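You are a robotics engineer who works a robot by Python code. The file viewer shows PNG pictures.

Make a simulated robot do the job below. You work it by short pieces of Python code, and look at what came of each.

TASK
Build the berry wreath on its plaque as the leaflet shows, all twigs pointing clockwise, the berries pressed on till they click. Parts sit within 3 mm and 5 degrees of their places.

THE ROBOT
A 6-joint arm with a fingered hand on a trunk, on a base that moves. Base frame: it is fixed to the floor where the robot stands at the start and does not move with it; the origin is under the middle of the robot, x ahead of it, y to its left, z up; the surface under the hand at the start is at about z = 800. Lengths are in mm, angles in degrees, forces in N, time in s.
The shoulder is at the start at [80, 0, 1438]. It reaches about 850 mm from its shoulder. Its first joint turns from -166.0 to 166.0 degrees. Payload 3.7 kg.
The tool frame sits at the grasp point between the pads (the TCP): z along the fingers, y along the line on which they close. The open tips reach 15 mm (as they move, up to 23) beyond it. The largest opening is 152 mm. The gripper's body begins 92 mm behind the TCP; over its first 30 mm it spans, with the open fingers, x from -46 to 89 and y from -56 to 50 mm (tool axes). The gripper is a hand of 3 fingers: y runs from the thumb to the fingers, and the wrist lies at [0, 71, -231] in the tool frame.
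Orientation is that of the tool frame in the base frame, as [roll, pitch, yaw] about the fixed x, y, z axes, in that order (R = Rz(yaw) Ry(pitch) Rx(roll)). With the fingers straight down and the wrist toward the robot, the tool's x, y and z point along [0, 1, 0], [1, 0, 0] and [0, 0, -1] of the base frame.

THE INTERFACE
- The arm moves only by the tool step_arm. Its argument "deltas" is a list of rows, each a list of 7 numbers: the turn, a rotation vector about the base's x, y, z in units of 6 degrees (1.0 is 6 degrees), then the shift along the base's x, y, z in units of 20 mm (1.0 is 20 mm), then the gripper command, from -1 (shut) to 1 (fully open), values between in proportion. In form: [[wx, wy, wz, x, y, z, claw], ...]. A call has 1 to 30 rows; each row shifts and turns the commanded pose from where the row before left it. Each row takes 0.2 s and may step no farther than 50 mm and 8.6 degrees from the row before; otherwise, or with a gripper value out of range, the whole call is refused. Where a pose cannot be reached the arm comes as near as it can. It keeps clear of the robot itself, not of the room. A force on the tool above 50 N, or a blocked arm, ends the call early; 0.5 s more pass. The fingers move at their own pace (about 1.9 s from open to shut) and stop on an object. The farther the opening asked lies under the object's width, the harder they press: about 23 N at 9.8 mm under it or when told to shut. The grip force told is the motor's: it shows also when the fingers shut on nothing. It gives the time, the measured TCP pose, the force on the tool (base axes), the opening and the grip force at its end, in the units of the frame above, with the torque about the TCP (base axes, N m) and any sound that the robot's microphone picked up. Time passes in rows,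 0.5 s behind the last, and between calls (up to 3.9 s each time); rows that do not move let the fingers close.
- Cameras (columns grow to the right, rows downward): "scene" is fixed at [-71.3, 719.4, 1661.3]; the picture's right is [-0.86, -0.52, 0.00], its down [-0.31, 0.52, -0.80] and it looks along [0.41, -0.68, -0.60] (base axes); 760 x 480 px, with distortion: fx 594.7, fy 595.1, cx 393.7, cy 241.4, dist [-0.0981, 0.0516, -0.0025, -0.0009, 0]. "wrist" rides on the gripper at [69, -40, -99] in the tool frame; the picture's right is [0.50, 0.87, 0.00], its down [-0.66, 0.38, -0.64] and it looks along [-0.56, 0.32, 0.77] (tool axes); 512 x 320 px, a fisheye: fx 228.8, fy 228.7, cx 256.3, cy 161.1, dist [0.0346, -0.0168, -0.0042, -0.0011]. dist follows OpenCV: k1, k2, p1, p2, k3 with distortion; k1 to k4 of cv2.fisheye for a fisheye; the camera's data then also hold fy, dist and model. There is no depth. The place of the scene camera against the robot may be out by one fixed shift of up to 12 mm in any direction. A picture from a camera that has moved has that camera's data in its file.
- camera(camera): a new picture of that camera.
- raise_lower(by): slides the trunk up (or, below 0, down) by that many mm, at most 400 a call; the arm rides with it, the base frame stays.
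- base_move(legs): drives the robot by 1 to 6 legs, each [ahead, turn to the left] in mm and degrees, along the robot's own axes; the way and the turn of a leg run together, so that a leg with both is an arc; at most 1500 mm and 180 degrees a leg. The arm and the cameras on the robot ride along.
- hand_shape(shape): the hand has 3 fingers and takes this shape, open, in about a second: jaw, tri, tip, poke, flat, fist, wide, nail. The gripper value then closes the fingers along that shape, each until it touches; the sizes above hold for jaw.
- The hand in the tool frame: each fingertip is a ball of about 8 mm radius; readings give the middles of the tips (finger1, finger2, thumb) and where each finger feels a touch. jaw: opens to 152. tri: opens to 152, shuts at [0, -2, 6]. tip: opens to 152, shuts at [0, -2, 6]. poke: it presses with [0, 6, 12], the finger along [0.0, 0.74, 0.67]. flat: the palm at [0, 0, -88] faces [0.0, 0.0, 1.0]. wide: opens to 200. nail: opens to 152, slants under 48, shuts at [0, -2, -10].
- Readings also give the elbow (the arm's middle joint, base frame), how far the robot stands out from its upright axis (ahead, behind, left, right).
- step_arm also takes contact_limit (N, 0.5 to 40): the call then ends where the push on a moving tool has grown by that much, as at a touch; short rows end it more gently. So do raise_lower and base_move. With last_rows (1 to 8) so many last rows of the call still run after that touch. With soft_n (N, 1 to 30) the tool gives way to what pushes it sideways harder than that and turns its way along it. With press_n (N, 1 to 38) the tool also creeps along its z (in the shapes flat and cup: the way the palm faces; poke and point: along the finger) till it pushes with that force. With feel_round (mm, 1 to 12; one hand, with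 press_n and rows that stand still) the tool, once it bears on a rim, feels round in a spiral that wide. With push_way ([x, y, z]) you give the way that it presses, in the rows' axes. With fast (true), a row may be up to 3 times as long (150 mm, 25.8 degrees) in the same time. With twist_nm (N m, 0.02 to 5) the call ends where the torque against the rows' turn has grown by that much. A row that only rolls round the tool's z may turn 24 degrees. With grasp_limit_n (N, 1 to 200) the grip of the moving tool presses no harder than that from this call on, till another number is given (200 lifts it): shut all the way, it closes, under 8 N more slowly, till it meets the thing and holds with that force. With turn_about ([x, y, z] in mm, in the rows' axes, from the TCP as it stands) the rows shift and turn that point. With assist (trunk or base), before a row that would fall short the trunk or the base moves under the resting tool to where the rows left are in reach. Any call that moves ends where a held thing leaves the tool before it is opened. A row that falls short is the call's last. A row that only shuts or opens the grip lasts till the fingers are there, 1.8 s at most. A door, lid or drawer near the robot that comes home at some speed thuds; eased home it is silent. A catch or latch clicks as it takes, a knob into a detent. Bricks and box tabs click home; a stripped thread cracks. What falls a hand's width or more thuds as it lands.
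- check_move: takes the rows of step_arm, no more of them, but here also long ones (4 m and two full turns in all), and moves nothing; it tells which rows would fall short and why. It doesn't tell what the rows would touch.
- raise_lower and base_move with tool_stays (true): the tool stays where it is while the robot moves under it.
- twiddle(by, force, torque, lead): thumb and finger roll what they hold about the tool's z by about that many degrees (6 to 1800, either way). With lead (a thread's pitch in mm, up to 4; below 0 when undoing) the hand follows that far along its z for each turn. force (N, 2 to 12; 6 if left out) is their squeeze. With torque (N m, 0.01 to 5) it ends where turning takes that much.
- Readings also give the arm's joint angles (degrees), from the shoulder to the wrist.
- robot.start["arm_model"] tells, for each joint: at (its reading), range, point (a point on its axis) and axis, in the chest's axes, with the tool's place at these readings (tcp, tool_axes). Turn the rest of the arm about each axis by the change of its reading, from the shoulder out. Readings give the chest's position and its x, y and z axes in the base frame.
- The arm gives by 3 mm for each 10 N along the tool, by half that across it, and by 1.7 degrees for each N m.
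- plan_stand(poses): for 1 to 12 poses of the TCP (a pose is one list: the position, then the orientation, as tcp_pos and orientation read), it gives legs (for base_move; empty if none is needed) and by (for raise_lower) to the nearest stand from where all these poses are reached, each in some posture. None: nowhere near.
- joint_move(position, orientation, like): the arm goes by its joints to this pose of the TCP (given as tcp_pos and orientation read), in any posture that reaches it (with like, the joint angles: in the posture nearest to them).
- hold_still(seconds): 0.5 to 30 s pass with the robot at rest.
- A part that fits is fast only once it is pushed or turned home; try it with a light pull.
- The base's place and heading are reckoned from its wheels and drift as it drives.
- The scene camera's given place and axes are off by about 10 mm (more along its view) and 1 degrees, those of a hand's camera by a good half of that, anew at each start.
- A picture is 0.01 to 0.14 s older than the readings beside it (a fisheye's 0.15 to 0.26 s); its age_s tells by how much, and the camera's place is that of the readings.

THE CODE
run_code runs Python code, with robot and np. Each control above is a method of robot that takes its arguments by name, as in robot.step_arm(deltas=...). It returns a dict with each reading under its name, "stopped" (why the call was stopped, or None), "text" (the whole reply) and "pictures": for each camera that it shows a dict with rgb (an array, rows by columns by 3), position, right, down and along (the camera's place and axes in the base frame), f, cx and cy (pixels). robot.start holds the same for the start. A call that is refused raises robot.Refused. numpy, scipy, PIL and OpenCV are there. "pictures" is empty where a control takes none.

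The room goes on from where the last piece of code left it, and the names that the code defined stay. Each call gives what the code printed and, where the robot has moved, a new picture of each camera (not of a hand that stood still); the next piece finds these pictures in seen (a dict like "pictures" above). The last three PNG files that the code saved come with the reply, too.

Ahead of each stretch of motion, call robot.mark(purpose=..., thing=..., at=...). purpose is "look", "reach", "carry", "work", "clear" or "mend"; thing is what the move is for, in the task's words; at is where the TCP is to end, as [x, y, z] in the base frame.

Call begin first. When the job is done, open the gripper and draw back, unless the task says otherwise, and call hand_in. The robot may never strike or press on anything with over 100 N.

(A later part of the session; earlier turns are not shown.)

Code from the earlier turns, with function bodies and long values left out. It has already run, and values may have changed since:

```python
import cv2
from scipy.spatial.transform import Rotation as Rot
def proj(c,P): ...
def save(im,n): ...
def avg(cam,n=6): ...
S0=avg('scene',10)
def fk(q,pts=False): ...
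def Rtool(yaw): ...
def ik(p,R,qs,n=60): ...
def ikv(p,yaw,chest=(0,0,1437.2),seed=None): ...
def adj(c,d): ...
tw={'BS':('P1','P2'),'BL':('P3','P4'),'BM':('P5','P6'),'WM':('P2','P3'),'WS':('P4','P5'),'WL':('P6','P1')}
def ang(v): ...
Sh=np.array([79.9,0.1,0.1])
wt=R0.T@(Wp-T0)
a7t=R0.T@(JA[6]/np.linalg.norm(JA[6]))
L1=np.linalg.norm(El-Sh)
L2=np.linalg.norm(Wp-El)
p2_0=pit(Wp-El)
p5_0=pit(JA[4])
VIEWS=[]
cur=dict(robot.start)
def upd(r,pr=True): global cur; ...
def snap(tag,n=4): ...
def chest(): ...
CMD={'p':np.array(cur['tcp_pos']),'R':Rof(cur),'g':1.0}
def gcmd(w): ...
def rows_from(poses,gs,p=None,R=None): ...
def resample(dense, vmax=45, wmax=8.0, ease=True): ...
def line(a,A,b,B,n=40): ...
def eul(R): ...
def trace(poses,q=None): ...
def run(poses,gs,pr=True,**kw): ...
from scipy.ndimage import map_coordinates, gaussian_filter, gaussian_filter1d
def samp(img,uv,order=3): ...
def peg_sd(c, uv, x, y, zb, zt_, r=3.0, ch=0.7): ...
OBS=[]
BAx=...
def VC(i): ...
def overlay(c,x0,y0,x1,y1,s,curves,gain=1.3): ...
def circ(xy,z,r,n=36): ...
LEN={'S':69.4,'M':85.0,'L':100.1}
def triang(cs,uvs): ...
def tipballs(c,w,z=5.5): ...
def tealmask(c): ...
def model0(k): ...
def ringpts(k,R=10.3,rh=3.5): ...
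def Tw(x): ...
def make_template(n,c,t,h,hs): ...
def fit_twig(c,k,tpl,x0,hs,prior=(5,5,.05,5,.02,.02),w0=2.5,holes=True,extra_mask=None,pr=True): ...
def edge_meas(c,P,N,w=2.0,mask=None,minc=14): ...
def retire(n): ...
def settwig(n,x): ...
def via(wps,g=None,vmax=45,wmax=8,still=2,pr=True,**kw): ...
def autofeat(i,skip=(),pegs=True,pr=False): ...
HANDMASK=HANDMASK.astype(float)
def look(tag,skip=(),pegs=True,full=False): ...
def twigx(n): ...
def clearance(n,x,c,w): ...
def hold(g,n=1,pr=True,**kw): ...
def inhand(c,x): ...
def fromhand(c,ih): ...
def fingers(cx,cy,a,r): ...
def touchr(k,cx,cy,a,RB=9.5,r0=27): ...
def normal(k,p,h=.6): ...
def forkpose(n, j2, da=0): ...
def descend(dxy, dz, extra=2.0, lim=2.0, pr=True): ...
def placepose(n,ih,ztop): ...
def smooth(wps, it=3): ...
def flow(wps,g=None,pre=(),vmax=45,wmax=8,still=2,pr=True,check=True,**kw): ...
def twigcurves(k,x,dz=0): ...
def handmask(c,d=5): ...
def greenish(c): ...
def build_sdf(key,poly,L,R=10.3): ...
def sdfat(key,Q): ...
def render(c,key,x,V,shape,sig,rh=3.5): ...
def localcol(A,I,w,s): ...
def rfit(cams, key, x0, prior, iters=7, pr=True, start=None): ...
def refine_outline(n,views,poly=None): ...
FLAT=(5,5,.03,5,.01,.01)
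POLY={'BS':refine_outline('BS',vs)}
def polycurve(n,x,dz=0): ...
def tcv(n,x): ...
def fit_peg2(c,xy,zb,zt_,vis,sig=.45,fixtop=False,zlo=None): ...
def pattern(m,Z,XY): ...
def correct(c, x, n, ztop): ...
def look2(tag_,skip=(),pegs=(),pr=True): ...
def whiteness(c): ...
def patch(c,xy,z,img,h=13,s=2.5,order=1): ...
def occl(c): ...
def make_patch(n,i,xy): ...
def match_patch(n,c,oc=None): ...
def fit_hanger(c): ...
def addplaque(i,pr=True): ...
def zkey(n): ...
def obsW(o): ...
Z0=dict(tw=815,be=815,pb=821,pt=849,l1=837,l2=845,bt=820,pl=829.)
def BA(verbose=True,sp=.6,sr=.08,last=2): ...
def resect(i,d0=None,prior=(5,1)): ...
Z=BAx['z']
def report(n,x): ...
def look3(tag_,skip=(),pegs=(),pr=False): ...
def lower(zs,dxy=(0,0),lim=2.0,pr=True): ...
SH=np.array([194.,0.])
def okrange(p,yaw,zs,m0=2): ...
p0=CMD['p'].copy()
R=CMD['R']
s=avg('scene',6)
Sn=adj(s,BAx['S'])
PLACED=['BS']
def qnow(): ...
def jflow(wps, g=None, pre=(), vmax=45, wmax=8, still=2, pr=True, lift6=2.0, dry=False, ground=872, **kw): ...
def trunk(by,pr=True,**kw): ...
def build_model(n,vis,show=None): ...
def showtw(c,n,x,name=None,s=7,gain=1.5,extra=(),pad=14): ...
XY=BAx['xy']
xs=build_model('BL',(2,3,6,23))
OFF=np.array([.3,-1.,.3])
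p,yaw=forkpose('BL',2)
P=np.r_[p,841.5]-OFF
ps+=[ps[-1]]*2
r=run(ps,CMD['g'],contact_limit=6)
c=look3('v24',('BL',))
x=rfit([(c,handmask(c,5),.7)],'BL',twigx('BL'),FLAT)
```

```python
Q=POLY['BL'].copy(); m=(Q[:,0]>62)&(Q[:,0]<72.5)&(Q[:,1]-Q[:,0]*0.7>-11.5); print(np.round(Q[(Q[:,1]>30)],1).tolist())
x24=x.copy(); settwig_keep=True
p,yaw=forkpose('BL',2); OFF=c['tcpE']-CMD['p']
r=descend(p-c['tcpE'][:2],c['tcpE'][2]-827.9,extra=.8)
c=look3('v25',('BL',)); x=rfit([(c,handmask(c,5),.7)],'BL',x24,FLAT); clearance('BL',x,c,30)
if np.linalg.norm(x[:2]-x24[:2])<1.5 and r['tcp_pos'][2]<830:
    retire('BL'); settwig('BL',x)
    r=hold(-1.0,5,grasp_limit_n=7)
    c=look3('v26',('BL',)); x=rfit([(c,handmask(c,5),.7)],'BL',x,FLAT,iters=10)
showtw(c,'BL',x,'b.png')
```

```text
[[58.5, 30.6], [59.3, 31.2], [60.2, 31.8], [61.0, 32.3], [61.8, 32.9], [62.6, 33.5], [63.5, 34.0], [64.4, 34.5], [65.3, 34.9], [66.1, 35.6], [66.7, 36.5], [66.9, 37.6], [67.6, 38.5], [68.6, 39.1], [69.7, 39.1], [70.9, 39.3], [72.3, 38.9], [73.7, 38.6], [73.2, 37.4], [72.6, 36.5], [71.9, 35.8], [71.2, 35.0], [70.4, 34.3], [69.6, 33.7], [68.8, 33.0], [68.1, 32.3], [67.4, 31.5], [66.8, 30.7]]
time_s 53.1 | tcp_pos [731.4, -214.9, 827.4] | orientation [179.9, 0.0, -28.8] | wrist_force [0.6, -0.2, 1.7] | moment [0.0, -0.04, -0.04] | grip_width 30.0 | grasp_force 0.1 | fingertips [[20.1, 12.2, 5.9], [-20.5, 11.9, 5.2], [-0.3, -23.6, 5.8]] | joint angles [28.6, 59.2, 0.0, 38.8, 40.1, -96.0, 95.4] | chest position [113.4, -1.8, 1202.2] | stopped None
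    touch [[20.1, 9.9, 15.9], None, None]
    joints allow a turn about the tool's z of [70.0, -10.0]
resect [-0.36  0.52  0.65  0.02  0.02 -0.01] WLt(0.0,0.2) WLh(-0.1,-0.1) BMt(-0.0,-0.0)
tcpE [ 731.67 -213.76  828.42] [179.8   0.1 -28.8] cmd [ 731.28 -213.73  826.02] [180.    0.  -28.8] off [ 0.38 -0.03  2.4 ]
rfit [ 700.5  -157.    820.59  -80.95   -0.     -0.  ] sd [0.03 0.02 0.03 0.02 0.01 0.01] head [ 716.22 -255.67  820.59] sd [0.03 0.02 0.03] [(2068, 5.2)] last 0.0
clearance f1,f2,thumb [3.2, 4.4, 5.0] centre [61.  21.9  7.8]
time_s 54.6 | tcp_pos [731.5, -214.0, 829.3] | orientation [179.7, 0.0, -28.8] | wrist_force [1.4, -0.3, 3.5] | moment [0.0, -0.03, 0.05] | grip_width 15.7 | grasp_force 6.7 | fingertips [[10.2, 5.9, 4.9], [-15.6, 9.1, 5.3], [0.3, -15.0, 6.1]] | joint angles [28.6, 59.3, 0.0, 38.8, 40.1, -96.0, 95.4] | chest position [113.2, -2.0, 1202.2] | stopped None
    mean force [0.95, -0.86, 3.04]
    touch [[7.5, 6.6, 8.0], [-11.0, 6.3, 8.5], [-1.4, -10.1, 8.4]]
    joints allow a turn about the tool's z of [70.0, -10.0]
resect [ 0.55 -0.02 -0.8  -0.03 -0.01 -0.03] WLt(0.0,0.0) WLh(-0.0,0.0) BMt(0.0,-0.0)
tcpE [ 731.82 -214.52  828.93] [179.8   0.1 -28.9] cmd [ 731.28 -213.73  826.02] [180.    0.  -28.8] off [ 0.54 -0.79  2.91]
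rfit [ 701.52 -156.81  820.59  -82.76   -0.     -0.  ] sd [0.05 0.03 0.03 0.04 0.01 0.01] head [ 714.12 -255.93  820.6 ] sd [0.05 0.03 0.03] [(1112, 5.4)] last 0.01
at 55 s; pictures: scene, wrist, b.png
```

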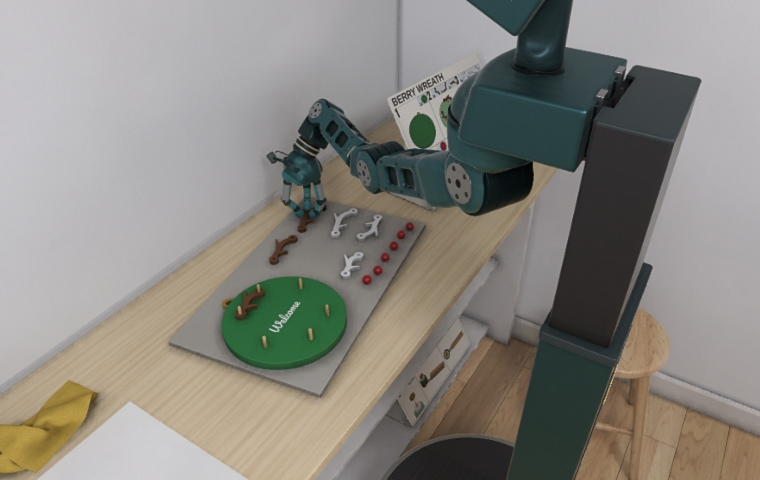

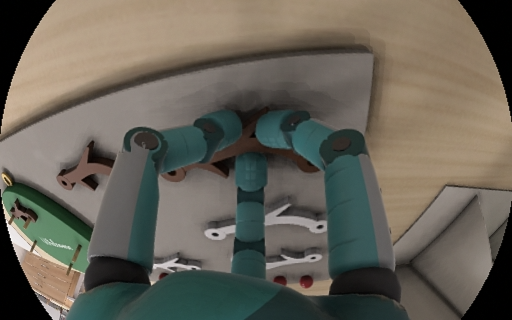

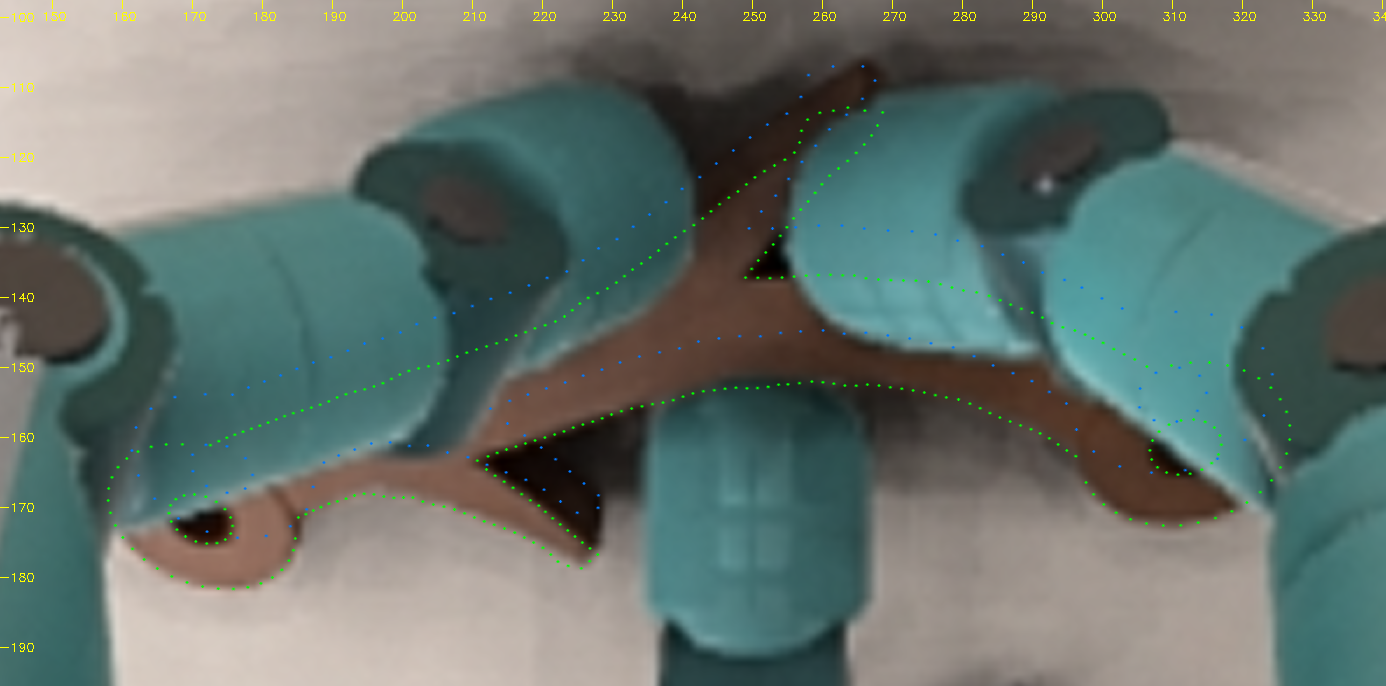

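```python
Q=POLY['BL']; m=(Q[:,0]>65.5)&(Q[:,0]<70.5)&(Q[:,1]>35.5)&(Q[:,1]-.66*Q[:,0]>-8.6); Q[m,1]=34.9+(Q[m,0]-65.3)*.68; build_sdf('BL',Q,LEN['L'])
IH=inhand(c,x); REF=c
Pp,Rp=placepose('BL',IH,900); print(Pp,eul(Rp))
robot.mark(purpose='carry',thing='long brown twig',at=[Pp[0],Pp[1],851])
p0=CMD['p'].copy(); R=CMD['R']
r=run([(p0+[0,0,5],R),(p0+[-1,0,13],R),(p0+[-8,3,24],R),(p0+[-18,7,34],R)],-1)
if r['grasp_force']>4: r=trunk(250)
c=look3('v27',('BL',)); VIEWS[-1]['loose']=8
x0=fromhand(c,IH); x0[2]-=6; print('pred',np.round(x0,2))
x=rfit([(c,handmask(c,3),.7)],'BL',x0,(3,3,2,3,3,3),iters=10); showtw(c,'BL',x,'b.png')
```

```text
[494.01668789  27.22559106 908.33055687] [ 179.8    0.1 -147. ]
time_s 55.9 | tcp_pos [713.2, -207.5, 861.0] | orientation [179.7, 0.0, -28.8] | wrist_force [-0.2, 0.6, -0.2] | moment [0.01, -0.04, 0.01] | grip_width 12.8 | grasp_force 7.1 | fingertips [[10.2, 5.9, 4.9], [-11.4, 7.3, 5.1], [-0.8, -11.2, 5.0]] | joint angles [28.8, 54.6, 0.0, 55.8, 41.7, -105.6, 103.5] | chest position [113.6, -2.0, 1202.2] | stopped None
    touch [[8.0, 6.3, 14.0], [-12.5, 1.7, 14.0], [-4.8, -11.2, 13.2]]
    joints allow a turn about the tool's z of [70.0, -30.0]
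time_s 59.8 | tcp_pos [712.8, -206.1, 1110.7] | orientation [179.7, 0.1, -28.8] | wrist_force [0.9, -0.4, 0.3] | moment [-0.03, 0.01, 0.01] | grip_width 12.8 | grasp_force 7.1 | fingertips [[10.2, 5.9, 4.9], [-11.4, 7.3, 5.1], [-0.8, -11.2, 5.0]] | joint angles [28.8, 54.8, 0.0, 55.7, 41.7, -105.7, 103.6] | chest position [112.9, -0.9, 1450.7] | stopped None
    touch [[8.0, 6.8, 13.8], [-12.2, 1.8, 13.7], [-3.2, -10.8, 14.4]]
tcpE [ 713.45 -206.52 1110.93] [179.8   0.2 -28.8] cmd [ 713.28 -206.73 1110.02] [180.    0.  -28.8] off [0.17 0.2  0.91]
pred [ 683.06 -148.85 1096.71  -82.69    0.06   -0.12]
rfit [ 686.91 -148.02 1095.35  -85.19   -3.02    1.54] sd [0.11 0.04 0.11 0.08 0.1  0.18] head [ 695.28 -247.45 1100.61] sd [0.12 0.03 0.18] [(661, 10.5)] last 0.05
at 60 s; pictures: scene, wrist, b.png
```

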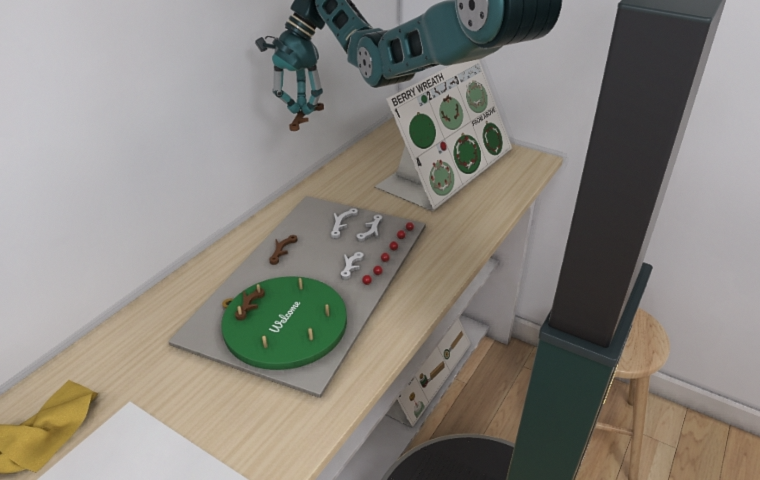

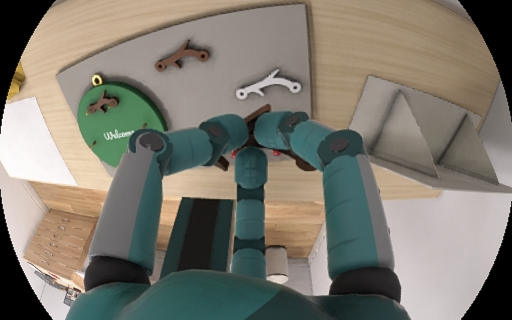

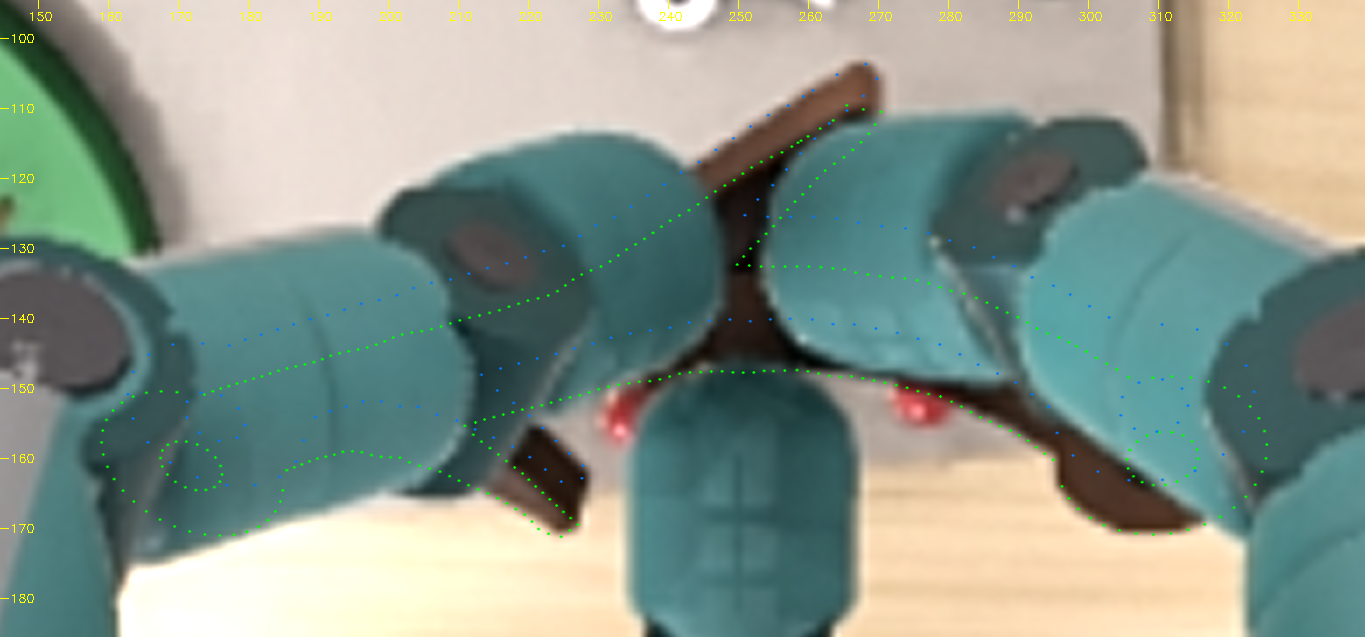

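```python
IH=inhand(c,x); REF=c; s27=avg('scene',6); x27=x.copy()
def wristq(p,R):
    pc=p-chest(); w=pc+R@wt-Sh; a7=R@a7t; rw=np.hypot(w[0],w[1]); D=np.linalg.norm(w); cb=(D**2-L1**2-L2**2)/(2*L1*L2)
    b=np.arccos(np.clip(cb,-1,1)); p1=np.arctan2(w[2],rw)-np.arctan2(L2*np.sin(b),L1+L2*np.cos(b)); p5=p1+b+np.radians(p5_0-p2_0)
    a5=np.r_[w[:2]/rw*np.cos(p5),np.sin(p5)]
    return (np.degrees(b) if cb<1 else -1),-np.degrees(np.arccos(a5@a7)),chest()[2]+L1*np.sin(p1)
def swing(pts,yaws,Rend=None,n=80,q6min=-112.5,bmin=22):
    # smooth path through points with the given (unwrapped) yaws; the hand leans outward only as far as the wrist needs
    from scipy.interpolate import make_interp_spline, BSpline
    C=np.c_[np.array(pts,float),yaws]; k=min(3,len(C)-1); t=np.r_[[0]*k,np.linspace(0,1,len(C)-k+1),[1]*k]; X=BSpline(t,C,k)(np.linspace(0,1,n))
    f=np.linspace(0,1,n); r0=Rot.from_matrix(Rtool(yaws[0]).T@CMD['R']).as_rotvec(); r1=np.zeros(3) if Rend is None else Rot.from_matrix(Rtool(yaws[-1]).T@Rend).as_rotvec()
    base=[Rtool(x[3])@Rot.from_rotvec(r0*(1-a)+r1*a).as_matrix() for x,a in zip(X,f)]
    def lean(i,T):
        h=X[i,:2]-SH; h/=np.linalg.norm(h); return Rot.from_rotvec(np.radians(T)*np.array([h[1],-h[0],0])).as_matrix()@base[i]
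    need=np.zeros(n)
    for i in range(n):
        for T in np.arange(0,60,.5):
            b,q6,ez=wristq(X[i,:3],lean(i,T))
            if b>=bmin and q6>=q6min: break
        need[i]=T
    from scipy.ndimage import maximum_filter1d
    T=np.maximum(need,gaussian_filter1d(maximum_filter1d(need,9),3,mode='nearest')); T*=np.minimum(1,np.minimum(f,1-f)*12); T=np.maximum(T,need); T[0]=T[-1]=0
    print('max lean',T.max().round(1),'ends',need[[0,1,-2,-1]])
    return [(X[i,:3],lean(i,T[i])) for i in range(n)]
def rundense(dense,g=None,pre=(),vmax=45,wmax=8.3,still=2,pr=True,dry=False,**kw):
    ps=list(pre)+resample(dense,vmax,wmax); ps+=[ps[-1]]*still
    g=CMD['g'] if g is None else g; gs=[g]*len(ps) if np.isscalar(g) else g(len(ps))
    print('rows',len(ps),'min z',round(min(p[2] for p,R in ps[len(pre):]),1),'camera x',round(max((p+R@np.array([96,-55,-120]))[0] for p,R in ps)))
    if dry: trace(ps[::2]); print(robot.check_move(deltas=rows_from(ps[:30],gs[:30]))['text']); return ps
    k=0
    while k<len(ps):
        m=30 if len(ps)-k<=30 or len(ps)-k>=36 else 24
        t=robot.check_move(deltas=rows_from(ps[k:k+m],gs[k:k+m]))['text']
        if not t.startswith('every'): print(t); trace(ps[k:k+m]); return None
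        out=run(ps[k:k+m],gs[k:k+m],pr,**kw); k+=m
        if out['stopped']: break
    return out
Pp,Rp=placepose('BL',IH,Z['pt']+8+38); print(Pp,eul(Rp))
y1=ang(Rp[:,0])%360
dense=swing([CMD['p'],(640,-140,1020),(590,-50,915),(560,10,905),Pp],[-28.8,10,85,170,y1],Rp)
ps=rundense(dense,dry=True)
```

```text
[494.16779983  28.15090363 914.52606003] [-178.6    3.1 -144.5]
max lean 40.0 ends [0. 0. 0. 0.]
rows 35 min z 910.2 camera x 812
[ 706. -200. 1101.] [-179.9   -2.1  -24.9] [  29.   51.    0.   62.   43. -108.  101.] 0.0
[ 688. -183. 1079.] [178.5 -14.8 -14.4] [  29.   38.    0.   82.   44. -110.   90.] 0.0
[ 673. -168. 1058.] [172.5 -26.7  -2.8] [  29.   26.    0.   96.   43. -108.   76.] 0.0
[ 653. -145. 1030.] [162.1 -29.8  15.5] [  27.   18.    0.  102.   38. -109.   58.] 0.0
[ 636. -123. 1004.] [152.1 -26.6  33.8] [  24.   13.    0.  104.   31. -111.   43.] 0.0
[ 621. -103.  981.] [145.5 -19.3  49.9] [  19.   10.    0.  105.   22. -112.   28.] 0.0
[610. -84. 962.] [142.1 -10.2  64.2] [  14.    7.    0.  105.   11. -112.   15.] 0.0
[600. -67. 946.] [141.4  -0.6  77.6] [   9.    5.    0.  105.    1. -111.    4.] 0.0
[591. -51. 934.] [143.4   8.7  91.3] [   3.    4.    0.  104.   -9. -110.   -7.] 0.0
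[583. -36. 924.] [148.6  16.5 106. ] [  -2.    3.    0.  103.  -19. -109.  -19.] 0.0
[575. -23. 918.] [156.6  21.4 122.5] [  -7.    3.    0.  101.  -28. -108.  -31.] 0.0
[566. -12. 913.] [166.   22.3 140. ] [ -10.    3.    0.  100.  -35. -108.  -44.] 0.0
[556.  -2. 911.] [174.5  18.3 156.8] [ -13.    4.    0.   99.  -40. -107.  -59.] 0.0
[544.   7. 910.] [179.9  10.8 171.9] [ -14.    5.    0.   97.  -42. -106.  -74.] 0.0
[530.  15. 911.] [-178.6    4.3 -172.9] [ -16.    4.    0.   99.  -43. -102.  -89.] 0.0
[510.  23. 912.] [-178.6    3.  -156.5] [ -18.   -1.    0.  106.  -41.  -95. -102.] 0.0
[494.  28. 915.] [-178.6    3.1 -144.5] [ -19.   -6.    0.  111.  -38.  -88. -111.] 0.0
[494.  28. 915.] [-178.6    3.1 -144.5] [ -19.   -6.    0.  111.  -38.  -88. -111.] 0.0
every row is in reach
fingertips at the last pose, as now bent (base frame): [[509.0, 22.0, 906.0], [531.0, 29.0, 908.0], [524.0, 9.0, 907.0]]
at 60 s; pictures: scene, wrist
```

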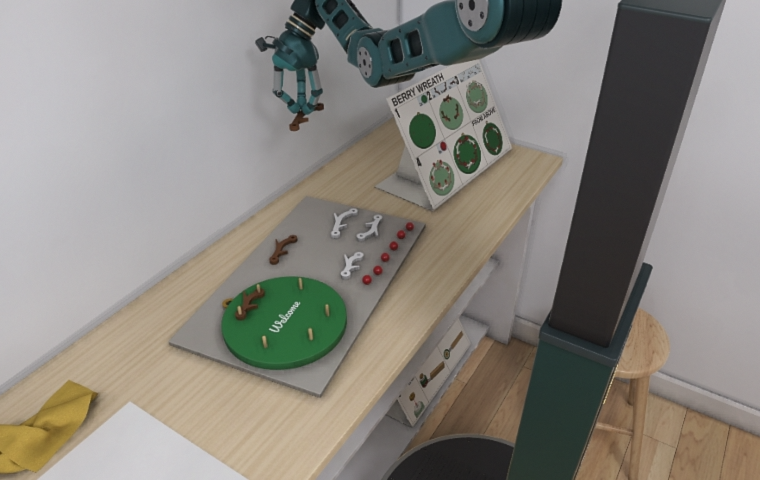

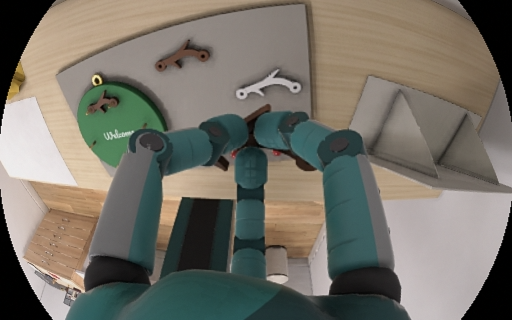

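```python
def needlean(r,rel,z,q6min=-112.5,bmin=20):
    p=np.array([SH[0]+r,0,z])
    for T in np.arange(0,60,1.):
        b,q6,ez=wristq(p,Rot.from_rotvec(np.radians(T)*np.array([0,-1,0])).as_matrix()@Rtool(rel))
        if b>=bmin and q6>=q6min: return int(T)
    return 99
rs=list(range(340,581,20)); print('       ',rs)
for z in (900,930,980):
    for rel in (0,20,40,60,90): print(z,rel,[needlean(r,rel,z) for r in rs])
dense=swing([CMD['p'],(685,-150,930),(675,-70,900),(665,0,900),(640,30,900),(560,30,900),Pp],[-28.8,-10,40,95,150,185,y1],Rp)
ps=rundense(dense,dry=True)
```

```text
[340, 360, 380, 400, 420, 440, 460, 480, 500, 520, 540, 560, 580]
900 0 [0, 0, 0, 0, 0, 0, 0, 0, 1, 6, 11, 18, 25]
900 20 [8, 5, 1, 0, 0, 0, 0, 2, 6, 11, 17, 23, 30]
900 40 [21, 20, 18, 16, 12, 0, 1, 6, 11, 16, 21, 27, 33]
900 60 [28, 27, 26, 25, 23, 20, 4, 9, 13, 18, 23, 29, 35]
900 90 [31, 31, 30, 29, 28, 26, 6, 10, 15, 20, 25, 30, 36]
930 0 [0, 0, 0, 0, 0, 0, 0, 0, 0, 1, 6, 12, 18]
930 20 [15, 14, 12, 9, 4, 0, 0, 0, 2, 7, 12, 17, 23]
930 40 [27, 26, 25, 24, 22, 19, 15, 2, 7, 11, 16, 22, 27]
930 60 [34, 33, 33, 32, 31, 29, 26, 22, 9, 14, 19, 24, 30]
930 90 [37, 36, 36, 35, 35, 33, 31, 28, 11, 16, 20, 26, 31]
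980 0 [10, 8, 6, 2, 0, 0, 0, 0, 0, 0, 0, 5, 10]
980 20 [26, 25, 24, 22, 20, 17, 14, 7, 0, 1, 6, 11, 16]
980 40 [36, 36, 35, 34, 33, 32, 30, 27, 23, 5, 10, 15, 20]
980 60 [42, 42, 42, 41, 40, 39, 38, 36, 34, 30, 13, 18, 23]
980 90 [45, 45, 45, 44, 44, 43, 42, 41, 39, 36, 31, 20, 25]
max lean 10.0 ends [0. 0. 0. 0.]
rows 34 min z 900.0 camera x 820
[ 710. -199. 1087.] [-180.    -0.   -26.3] [  28.   53.    0.   55.   42. -105.  100.] 0.0
[ 697. -168. 1006.] [180.   -1.2 -14.2] [  26.   47.    0.   50.   40. -102.   84.] 0.0
[ 686. -136.  947.] [178.6  -4.8   1.6] [  23.   42.    0.   46.   37. -100.   67.] 0.0
[ 680. -107.  919.] [176.2  -6.4  17.8] [  19.   41.    0.   42.   32. -101.   52.] 0.0
[676. -82. 909.] [173.9  -6.   34.2] [  15.   42.    0.   39.   26. -104.   40.] 0.0
[673. -59. 904.] [172.1  -4.4  50.4] [  11.   42.    0.   37.   19. -106.   28.] 0.0
[670. -38. 901.] [171.1  -2.1  66.5] [   7.   43.    0.   36.   11. -108.   17.] 0.0
[666. -19. 900.] [170.7   0.5  82.5] [   2.   42.    0.   37.    2. -110.    5.] 0.0
[661.  -3. 900.] [171.6   3.1  98.5] [  -2.   41.    0.   40.   -7. -112.   -7.] 0.0
[654.   9. 900.] [174.    4.9 114.7] [  -5.   39.    0.   42.  -16. -112.  -20.] 0.0
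[644.  18. 900.] [177.6   4.8 130.8] [  -8.   37.    0.   46.  -24. -112.  -34.] 0.0
[628.  24. 900.] [-179.5    3.   146.9] [ -11.   33.    0.   53.  -32. -112.  -50.] 0.0
[603.  28. 900.] [-178.9    2.6  163.1] [ -14.   24.    0.   68.  -38. -110.  -66.] 0.0
[572.  29. 902.] [-178.8    2.8  179.3] [ -16.   14.    0.   84.  -42. -105.  -81.] 0.0
[537.  29. 906.] [-178.7    2.9 -164.4] [-18.   5.   0.  97. -42. -98. -95.] 0.0
[502.  28. 913.] [-178.6    3.1 -148.2] [ -18.   -4.    0.  109.  -39.  -90. -108.] 0.0
[494.  28. 915.] [-178.6    3.1 -144.5] [ -19.   -6.    0.  111.  -38.  -88. -111.] 0.0
every row is in reach
fingertips at the last pose, as now bent (base frame): [[508.0, 30.0, 904.0], [529.0, 40.0, 906.0], [525.0, 19.0, 905.0]]
at 60 s; pictures: scene, wrist
```

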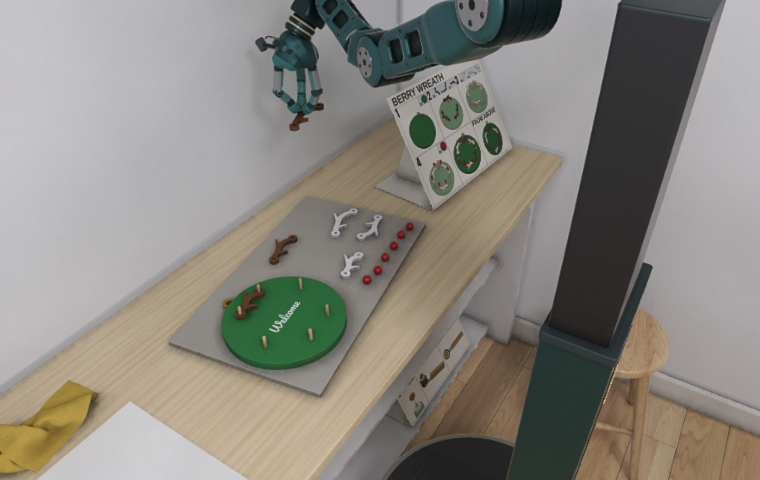

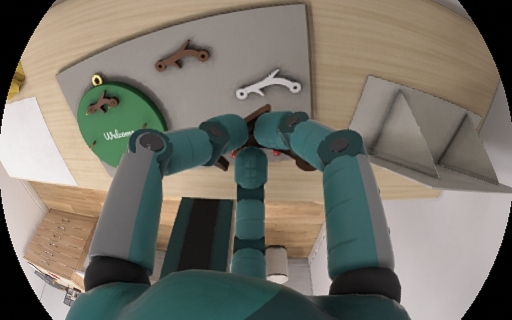

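```python
r=rundense(dense,still=3)
ALLP=('P1','P2','P3','P4','P5','P6')
c=look3('v28',('BL',),('P3','P4','P5','P6'),True); s=avg('scene',8); Sn=adj(s,BAx['S'])
x0=fromhand(c,IH); report('BL',x0)
xa=rfit([(c,handmask(c,3),.7)],'BL',x0,(2,2,1.5,2,2,2),iters=8); report('BL',xa)
xb=rfit([(c,handmask(c,3),.7),(Sn,handmask(Sn,3),.7)],'BL',x0,(2,2,1.5,2,2,2),iters=8); report('BL',xb)
def pegcv(): return [(np.r_[circ(BAx['xy'][k],BAx['z']['pt'],3,10),circ(BAx['xy'][k],830.7,3,10)],(255,255,0)) for k in ALLP]
showtw(c,'BL',xb,'a.png',6,1.5,pegcv(),25); showtw(Sn,'BL',xb,'b.png',14,1.5,pegcv(),18)
```

```text
rows 35 min z 900.0 camera x 820
time_s 65.0 | tcp_pos [616.9, 26.5, 900.6] | orientation [-178.9, 2.8, 155.4] | wrist_force [0.0, 0.3, 0.4] | moment [-0.04, -0.01, -0.03] | grip_width 12.8 | grasp_force 6.9 | fingertips [[10.1, 5.7, 4.6], [-11.4, 7.3, 5.1], [-0.8, -11.2, 5.0]] | joint angles [-12.6, 28.9, 0.0, 60.1, -35.8, -110.9, -58.3] | chest position [113.7, 0.1, 1451.8] | stopped None
    touch [[8.2, 5.5, 13.8], [-12.4, 2.1, 14.6], [-4.6, -11.0, 13.6]]
    joints allow a turn about the tool's z of [10.0, -110.0]
time_s 67.2 | tcp_pos [496.1, 27.9, 915.2] | orientation [-178.6, 3.1, -144.8] | wrist_force [-0.2, -0.3, -0.2] | moment [0.04, 0.01, -0.01] | grip_width 12.8 | grasp_force 7.2 | fingertips [[10.1, 5.7, 4.6], [-11.4, 7.3, 5.1], [-0.8, -11.2, 5.0]] | joint angles [-18.7, -5.9, 0.0, 111.4, -38.6, -88.7, -110.5] | chest position [114.7, 1.0, 1450.4] | stopped None
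    mean force [-0.03, -0.06, 0.1]
    touch [[7.5, 5.9, 13.9], [-12.5, 2.2, 13.7], [-4.9, -11.0, 14.2]]
    joints allow a turn about the tool's z of [40.0, -50.0]
features ['BMh', 'BMt']
28 []
  peg P3 [560.48  26.49 856.74   3.22] [ 1.27 -0.22] 0.054
  peg P6 [517.06 192.76 856.74   3.45] [2.14 1.91] 0.127
resect [-1.27  0.22  0.1  -0.03  0.01 -0.01] BMh(-0.1,0.0) BMt(0.0,-0.1) P3(0.1,0.0) P3T(0.1,-0.0)
tcpE [495.17  27.95 915.63] [-178.5    3.1 -144.8] cmd [494.17  28.15 914.53] [-178.6    3.1 -144.5] off [ 1.  -0.2  1.1]
hole mouths minus pegs: tail [ 0.98 -0.49] head [ 1.17 -0.11] over peg tops [39.12 39.07]
rfit [560.53  26.33 902.49 158.92  -1.11   0.76] sd [0.12 0.17 0.22 0.09 0.13 0.27] head [467.32  62.27 904.43] sd [0.14 0.2  0.32] [(650, 7.2)] last 0.06
hole mouths minus pegs: tail [ 1.14 -0.43] head [ 1.31 -0.15] over peg tops [37.76 39.7 ]
rfit [561.08  27.02 901.49 158.76  -0.87  -0.29] sd [0.06 0.09 0.11 0.07 0.09 0.21] head [467.96  63.21 903.  ] sd [0.06 0.08 0.12] [(643, 7.5), (344, 6.4)] last 0.1
hole mouths minus pegs: tail [1.77 0.38] head [2.03 0.92] over peg tops [36.75 38.26]
at 67 s; pictures: scene, wrist, a.png, b.png
```

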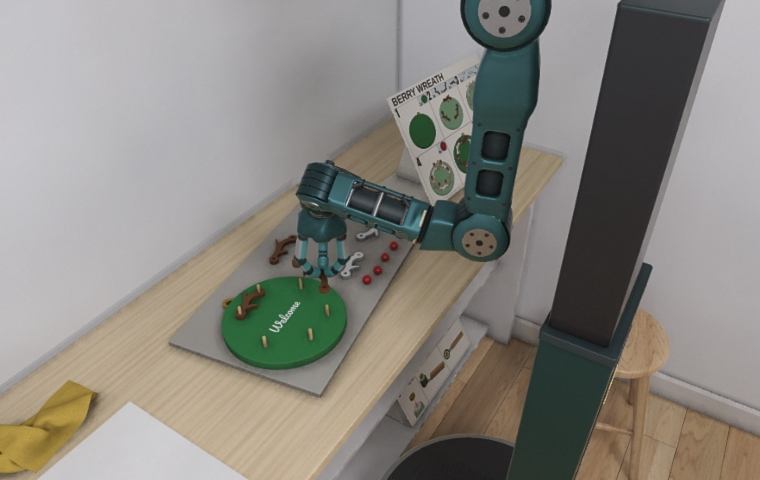

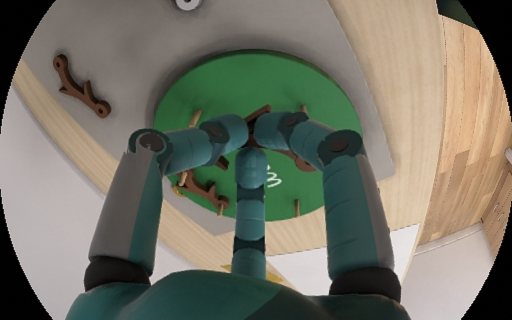

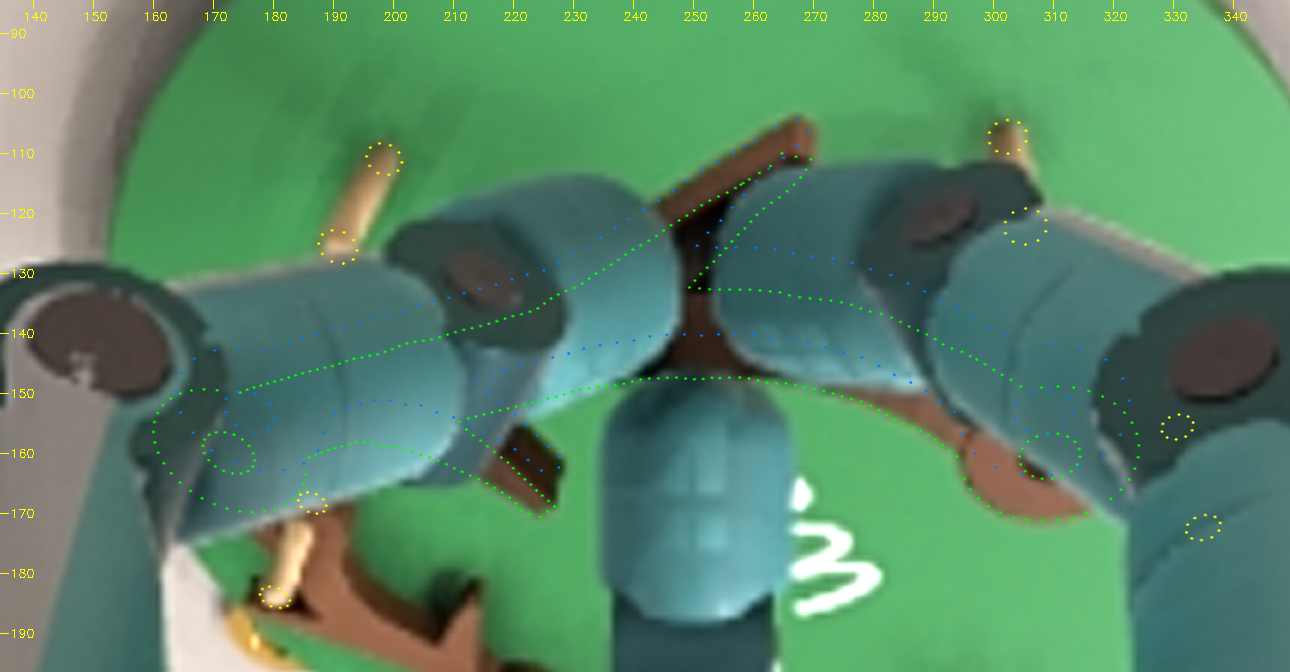

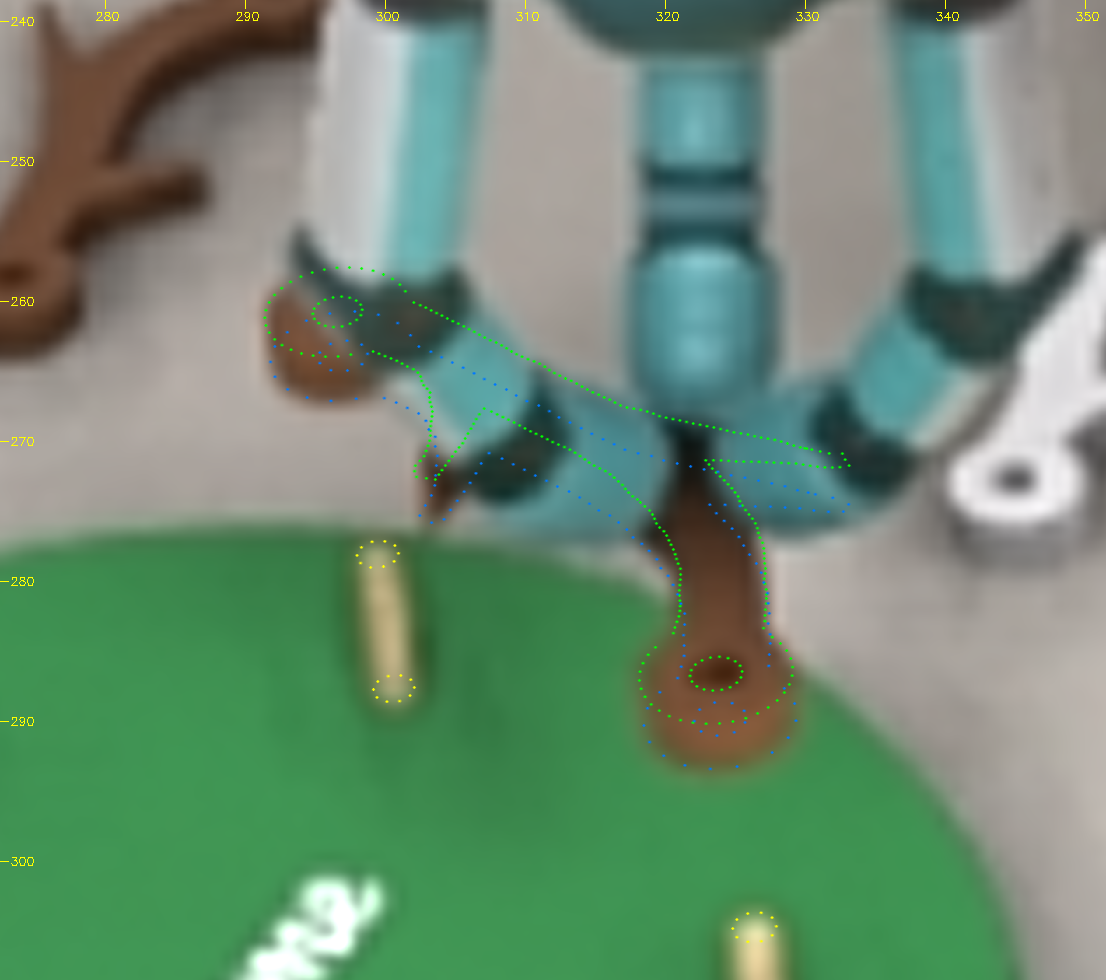

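```python
def pegmask(c,zlo=838):
    m=np.zeros(c['rgb'].shape[:2],np.uint8)
    for k in ALLP:
        P=np.r_[circ(BAx['xy'][k],zlo,4.2,12),circ(BAx['xy'][k],BAx['z']['pt']+1,4.2,12)]
        if ((P-c['position'])@c['along']).min()<=0: continue
        cv2.fillConvexPoly(m,cv2.convexHull(np.int32(np.round(proj(c,P)))),1)
    return cv2.dilate(m,np.ones((3,3),np.uint8)).astype(float)
def heldmask(c,n,x):
    m=np.zeros(c['rgb'].shape[:2],np.uint8); o,R=Tw(x)
    for dz in (0,-4,-8):
        cv2.fillPoly(m,[np.int32(np.round(proj(c,o+np.c_[POLY[n],np.full(len(POLY[n]),dz)]@R.T)))],1)
        for cx in (0,LEN[n[1]]): cv2.fillPoly(m,[np.int32(np.round(proj(c,o+circ((cx,0),dz,10.4)@R.T)))],1)
    return cv2.dilate(m,np.ones((7,7),np.uint8)).astype(float)
BAx['z']['l1']=838.7; BAx['z']['l2']=846.7; Z0['l1']=838.7; Z0['l2']=846.7
def rname(n): return 'R'+('1' if n[0]=='B' else '2')+n
def placedx(n):
    k=rname(n); a,b=tw[n]; t=BAx['xy'].get(k+'t',BAx['xy'][a]); h=BAx['xy'].get(k+'h',BAx['xy'][b])
    return np.r_[t,BAx['z']['l1' if n[0]=='B' else 'l2'],ang(h-t),0,0]
def addplaced(i,extra=None,pr=True,names=None):
    c=adj(S0,BAx['S']) if i=='S' else VC(i)
    for n in (PLACED if names is None else names):
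        x0=placedx(n); m=np.maximum.reduce([handmask(c,5),HANDMASK,pegmask(c,x0[2])]+([extra] if extra is not None else [])+[heldmask(c,k,placedx(k)) for k in PLACED if k[0]=='W' and n[0]=='B'])
        P=polycurve(n,x0); uv=proj(c,P); ins=(uv[:,0]>2)&(uv[:,0]<509)&(uv[:,1]>2)&(uv[:,1]<317); vis=ins&(samp(m,uv,0)<.5)
        d=P.mean(0)-c['position']
        if vis.mean()<.4 or -d[2]/np.linalg.norm(d)<.5: continue
        x=rfit([(c,m,.7)],n,x0,(2,2,.02,2,.01,.01),iters=5,pr=False); o,R=Tw(x); h=o+R[:,0]*LEN[n[1]]
        if pr: print('  placed',n,np.round(x[:4]-x0[:4],2),round(vis.mean(),2))
        k=rname(n); BAx['xy'].setdefault(k+'t',o[:2].copy()); BAx['xy'].setdefault(k+'h',h[:2].copy())
        OBS.append([i,k+'t',proj(c,o)[0],.2]); OBS.append([i,k+'h',proj(c,h)[0],.2])
def fit_peg3(c,n,zlo,mask,sig=.7):
    xy=BAx['xy'][n]; zt_=BAx['z']['pt']; I=np.asarray(c['rgb'],float); e=proj(c,[[*xy,zlo],[*xy,zt_]])
    lo=np.floor(e.min(0)-12).astype(int); hi=np.ceil(e.max(0)+12).astype(int)
    if lo.min()<0 or hi[0]>=I.shape[1] or hi[1]>=I.shape[0]: return None
    U,V=np.meshgrid(np.arange(lo[0],hi[0]+1),np.arange(lo[1],hi[1]+1)); uv=np.c_[U.ravel(),V.ravel()].astype(float); Ic=I[V,U]
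    ax=(e[1]-e[0]); L=np.linalg.norm(ax); ax/=L; along=((uv-e[0])@ax).reshape(U.shape)
    w=(1-mask[V,U])*(along>.2*L); x=np.r_[xy,3.0]
    def A(p):
        sd=peg_sd(c,uv,p[0],p[1],zlo,zt_,p[2]).reshape(U.shape); a=1/(1+np.exp(np.clip(sd/(sig*.6),-30,30))); return np.stack([1-a,a],-1),sd
    for it in range(6):
        a,sd=A(x); C=localcol(a,Ic,w*(sd<4),2.5); b=(w>.5)&(np.abs(sd)<2)
        if b.sum()<30: return None
        r=(Ic-np.einsum('hwk,hwkc->hwc',a,C))[b]; en=np.linalg.norm(r,axis=1); s0=max(3,1.2*np.median(en)); rw=1/np.sqrt(1+(en/(2*s0))**2)/s0/2.2
        J=np.stack([np.einsum('hwk,hwkc->hwc',A(x+np.eye(3)[j]*.05)[0]-a,C)[b]/.05 for j in range(3)],-1)
        J=np.r_[(J*rw[:,None,None]).reshape(-1,3),np.diag([1/1.,1/1.,1/.2])]; rr=np.r_[(r*rw[:,None]).ravel(),(np.r_[xy,3]-x)/[1,1,.2]]
        H=np.linalg.inv(J.T@J); x=x+1.3*H@J.T@rr
    return x,int(b.sum()),np.sqrt(np.diag(H))
def peglevel(n): return 830.7+8*sum(n in tw[k] for k in PLACED)
def addpegs3(i,extra=None,pr=True):
    c=VC(i); m=np.maximum.reduce([handmask(c,5),HANDMASK]+([extra] if extra is not None else []))
    for n in ALLP:
        if any(o[0]==i and o[1]==n for o in OBS): continue
        d=np.r_[BAx['xy'][n],850]-c['position']
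        if -d[2]/np.linalg.norm(d)<.5 or d@c['along']<0: continue
        r=fit_peg3(c,n,peglevel(n),m)
        if r is None: continue
        x=r[0]
        if pr: print('  peg',n,np.round(x[:2]-BAx['xy'][n],2),round(x[2],2),r[1],np.round(r[2],2))
        if abs(x[2]-3)<.45 and r[1]>50:
            e=proj(c,[[*x[:2],BAx['z']['pb']],[*x[:2],BAx['z']['pt']]]); OBS.append([i,n,e[0],.3]); OBS.append([i,n+'T',e[1],.3])
addplaced(22); addpegs3(22); addplaced(28,heldmask(c,'BL',xb)); addpegs3(28,heldmask(c,'BL',xb))
BA(False,last=1); XY=BAx['xy']; Z=BAx['z']; print({k:np.round(v,2).tolist() for k,v in XY.items() if k[0]=='R'})
c=VC(28); Sn=adj(s,BAx['S']); x0=fromhand(c,IH)
xa=rfit([(c,handmask(c,3),.7)],'BL',x0,(2,2,1.5,2,2,2),iters=8); report('BL',xa)
xb=rfit([(c,handmask(c,3),.7),(Sn,handmask(Sn,3),.7)],'BL',x0,(2,2,1.5,2,2,2),iters=8); report('BL',xb)
```

```text
placed BS [ 0.6  -0.33  0.    0.17] 0.51
  peg P3 [0.25 0.25] 3.01 98 [0.29 0.2  0.14]
  peg P4 [ 1.59 -0.1 ] 2.69 137 [0.25 0.1  0.1 ]
  placed BS [ 0.34  0.21  0.   -0.44] 0.63
  peg P1 [-0.04 -0.47] 2.98 95 [0.68 0.81 0.19]
  peg P2 [-0.29  0.46] 2.71 105 [0.44 0.34 0.13]
  peg P6 [ 1.49 -1.51] 2.81 124 [0.28 0.43 0.16]
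cost 89.8 n 527 mount [ 3.79  5.34 -9.06  0.7  -0.7   0.24  0.03  0.41  0.  ]
z {'tw': 820.8, 'be': 819.53, 'pb': 831.29, 'pt': 856.97, 'l1': 838.75, 'bt': 818.41, 'pl': 829.88}
28 [-1.05  0.02  0.41  0.    0.01  0.13] BMh(0.0,0.1) BMt(0.1,0.1) P3(-0.1,0.4) P3T(-0.0,0.4) R1BSt(-0.0,-0.1) R1BSh(-0.2,-0.0) P1(-0.2,0.3) P1T(-0.2,0.2) P2(-0.5,0.0) P2T(-0.5,-0.1) P6(0.7,0.6) P6T(0.8,0.5)
{'P1': [608.85, 155.34], 'P2': [619.72, 87.06], 'P3': [559.74, 26.84], 'P4': [466.4, 62.54], 'P5': [455.51, 130.85], 'P6': [515.65, 191.0]}
{'R1BSt': [609.3, 155.13], 'R1BSh': [620.33, 86.74]}
rfit [560.47  25.98 903.08 159.03  -1.14   0.67] sd [0.12 0.17 0.23 0.1  0.13 0.28] head [467.19  61.74 905.06] sd [0.14 0.21 0.33] [(649, 7.2)] last 0.07
hole mouths minus pegs: tail [ 0.55 -0.89] head [ 0.6  -0.83] over peg tops [38.11 40.1 ]
rfit [561.29  27.02 901.66 158.83  -0.74  -0.73] sd [0.06 0.1  0.12 0.08 0.1  0.21] head [468.12  63.1  902.95] sd [0.07 0.08 0.14] [(647, 7.7), (345, 6.6)] last 0.19
hole mouths minus pegs: tail [1.5 0.3] head [1.66 0.7 ] over peg tops [36.7  37.98]
at 67 s; pictures: none, as the robot has not moved
```

```python
xs=build_model('BM',(6,9,14,23))
def scenebias(Sn,n,x0,m=None):
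    m=handmask(Sn,3) if m is None else m
    x=rfit([(Sn,m,.7)],n,x0,(3,3,.02,.05,.01,.01),iters=8,pr=False); mid=lambda x:Tw(x)[0]+Tw(x)[1][:,0]*LEN[n[1]]/2
    b=proj(Sn,mid(x))[0]-proj(Sn,mid(x0))[0]; print('scene bias',n,np.round(b,2)); return b
S2=adj(S0,BAx['S'])
bs=[scenebias(Sn,'BS',placedx('BS'),np.maximum(handmask(Sn,3),pegmask(Sn))),scenebias(S2,'BM',twigx('BM')),
    scenebias(S2,'BL',np.r_[XY['BLt_1'],Z['tw'],ang(XY['BLh_1']-XY['BLt_1']),0,0]),scenebias(S2,'BS',np.r_[XY['BSt_1'],Z['tw'],ang(XY['BSh_1']-XY['BSt_1']),0,0])]
SB=np.mean(bs,0)
def scenecam(n=8):
    s=adj(avg('scene',n),BAx['S']); s['cx']+=SB[0]; s['cy']+=SB[1]; return s
Sn=scenecam()
xb=rfit([(c,handmask(c,3),.7),(Sn,handmask(Sn,3),.7)],'BL',x0,(2,2,1.5,2,2,2),iters=10); report('BL',xb)
xm=.8*xb+.2*xa; IH=inhand(c,xm)
P,R=correct(c,xm,'BL',Z['pt']+8+3); print(P-CMD['p'],eul(R))
via([(P,R)],vmax=14,wmax=3,still=3)
def measure(tag_,n,pr=False,depth=1.0):
    global Sn
    snap(tag_); i=len(VIEWS)-1; c=VC(i); x0=fromhand(c,IH); hm=heldmask(c,n,x0)
    autofeat(i,(n,),False,pr); addplaque(i,pr); addplaced(i,hm,pr); addpegs3(i,hm,pr)
    if any(o[0]==i for o in OBS): BAx['d'][i]=resect(i,prior=(.7,.08))
    c=VC(i); print('tcpE',np.round(c['tcpE'],2),eul(c['RtE']),'cmd',np.round(CMD['p'],2),eul(CMD['R']),'off',np.round(c['tcpE']-CMD['p'],2))
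    Sn=scenecam(); x0=fromhand(c,IH); print('by grip:',end=' '); report(n,x0)
    xa=rfit([(c,handmask(c,3),.7)],n,x0,(2,2,depth,2,2,2),iters=7); report(n,xa)
    xb=rfit([(c,handmask(c,3),.7),(Sn,handmask(Sn,3),.7)],n,x0,(2,2,depth,2,2,2),iters=8); report(n,xb)
    showtw(c,n,xb,'a.png',6,1.5,pegcv(),25); showtw(Sn,n,xb,'b.png',14,1.5,pegcv(),16)
    return c,x0,xa,xb
c,x0,xa,xb=measure('v29','BL')
```

```text
rfit [680.4  -28.71 820.81 -80.86   0.     0.  ] sd [0.02 0.02 0.03 0.02 0.01 0.01] head [ 693.91 -112.63  820.81] sd [0.02 0.02 0.03] [(2799, 6.7)] last 0.0
rfit [680.41 -28.73 820.78 -80.83   0.     0.  ] sd [0.02 0.01 0.02 0.02 0.01 0.01] head [ 693.96 -112.65  820.78] sd [0.02 0.01 0.03] [(2916, 6.0)] last 0.0
rfit [680.39 -28.84 820.8  -80.81   0.     0.  ] sd [0.02 0.02 0.03 0.02 0.01 0.01] head [ 693.96 -112.75  820.8 ] sd [0.02 0.02 0.03] [(2600, 6.4)] last 0.0
rfit [680.76 -28.98 820.8  -80.97   0.    -0.  ] sd [0.05 0.04 0.03 0.04 0.01 0.01] head [ 694.09 -112.92  820.8 ] sd [0.04 0.04 0.03] [(1192, 8.1)] last 0.02
BA [680.41 -28.81 820.8  -80.82   0.     0.  ] [ 693.96 -112.69]
scene bias BS [0.03 0.16]
scene bias BM [0.   0.18]
scene bias BL [0.08 0.18]
scene bias BS [0.01 0.2 ]
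rfit [561.27  26.97 901.55 158.83  -0.93  -0.83] sd [0.06 0.09 0.11 0.08 0.1  0.21] head [468.11  63.05 903.16] sd [0.06 0.09 0.14] [(651, 7.4), (346, 6.7)] last 0.07
hole mouths minus pegs: tail [1.46 0.28] head [1.63 0.67] over peg tops [36.58 38.19]
[ -1.55046499   0.0356514  -34.71799116] [-177.5    3.2 -144.3]
time_s 68.7 | tcp_pos [494.0, 29.0, 880.5] | orientation [-177.6, 3.3, -144.1] | wrist_force [0.6, -0.8, -0.1] | moment [0.0, 0.01, -0.02] | grip_width 12.8 | grasp_force 7.0 | fingertips [[10.1, 5.7, 4.6], [-11.4, 7.3, 5.1], [-0.8, -11.2, 5.0]] | joint angles [-19.4, -7.0, 0.0, 104.6, -39.8, -82.3, -105.1] | chest position [114.6, 0.9, 1450.4] | stopped None
    mean force [0.18, 0.03, -0.24]
    touch [[8.3, 5.0, 14.7], [-13.1, 1.6, 13.9], [-5.4, -10.8, 13.5]]
    joints allow a turn about the tool's z of [50.0, -50.0]
resect [ 0.41  0.31  0.01  0.06  0.02 -0.01] BMh(-0.0,-0.1) BMt(0.2,0.1) R1BSt(0.1,0.1) R1BSh(0.0,0.1) P2(-0.0,-0.4) P2T(-0.0,-0.3)
tcpE [494.47  28.37 880.91] [-177.7    3.4 -144.2] cmd [492.62  28.19 879.81] [-177.5    3.2 -144.3] off [1.85 0.18 1.11]
by grip: hole mouths minus pegs: tail [0.64 0.93] head [0.52 0.6 ] over peg tops [2.7  2.87]
rfit [560.47  28.06 867.4  159.65  -0.59  -0.54] sd [0.13 0.18 0.23 0.12 0.15 0.29] head [466.8   62.82 868.43] sd [0.15 0.22 0.34] [(648, 6.8)] last 0.07
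hole mouths minus pegs: tail [0.69 1.32] head [0.35 0.38] over peg tops [2.43 3.46]
rfit [560.54  28.21 867.48 159.65  -0.37  -0.56] sd [0.08 0.12 0.14 0.09 0.1  0.22] head [466.86  62.95 868.12] sd [0.07 0.1  0.15] [(645, 7.0), (338, 5.4)] last 0.05
hole mouths minus pegs: tail [0.79 1.45] head [0.44 0.5 ] over peg tops [2.51 3.16]
at 69 s; pictures: scene, wrist, a.png, b.png
```

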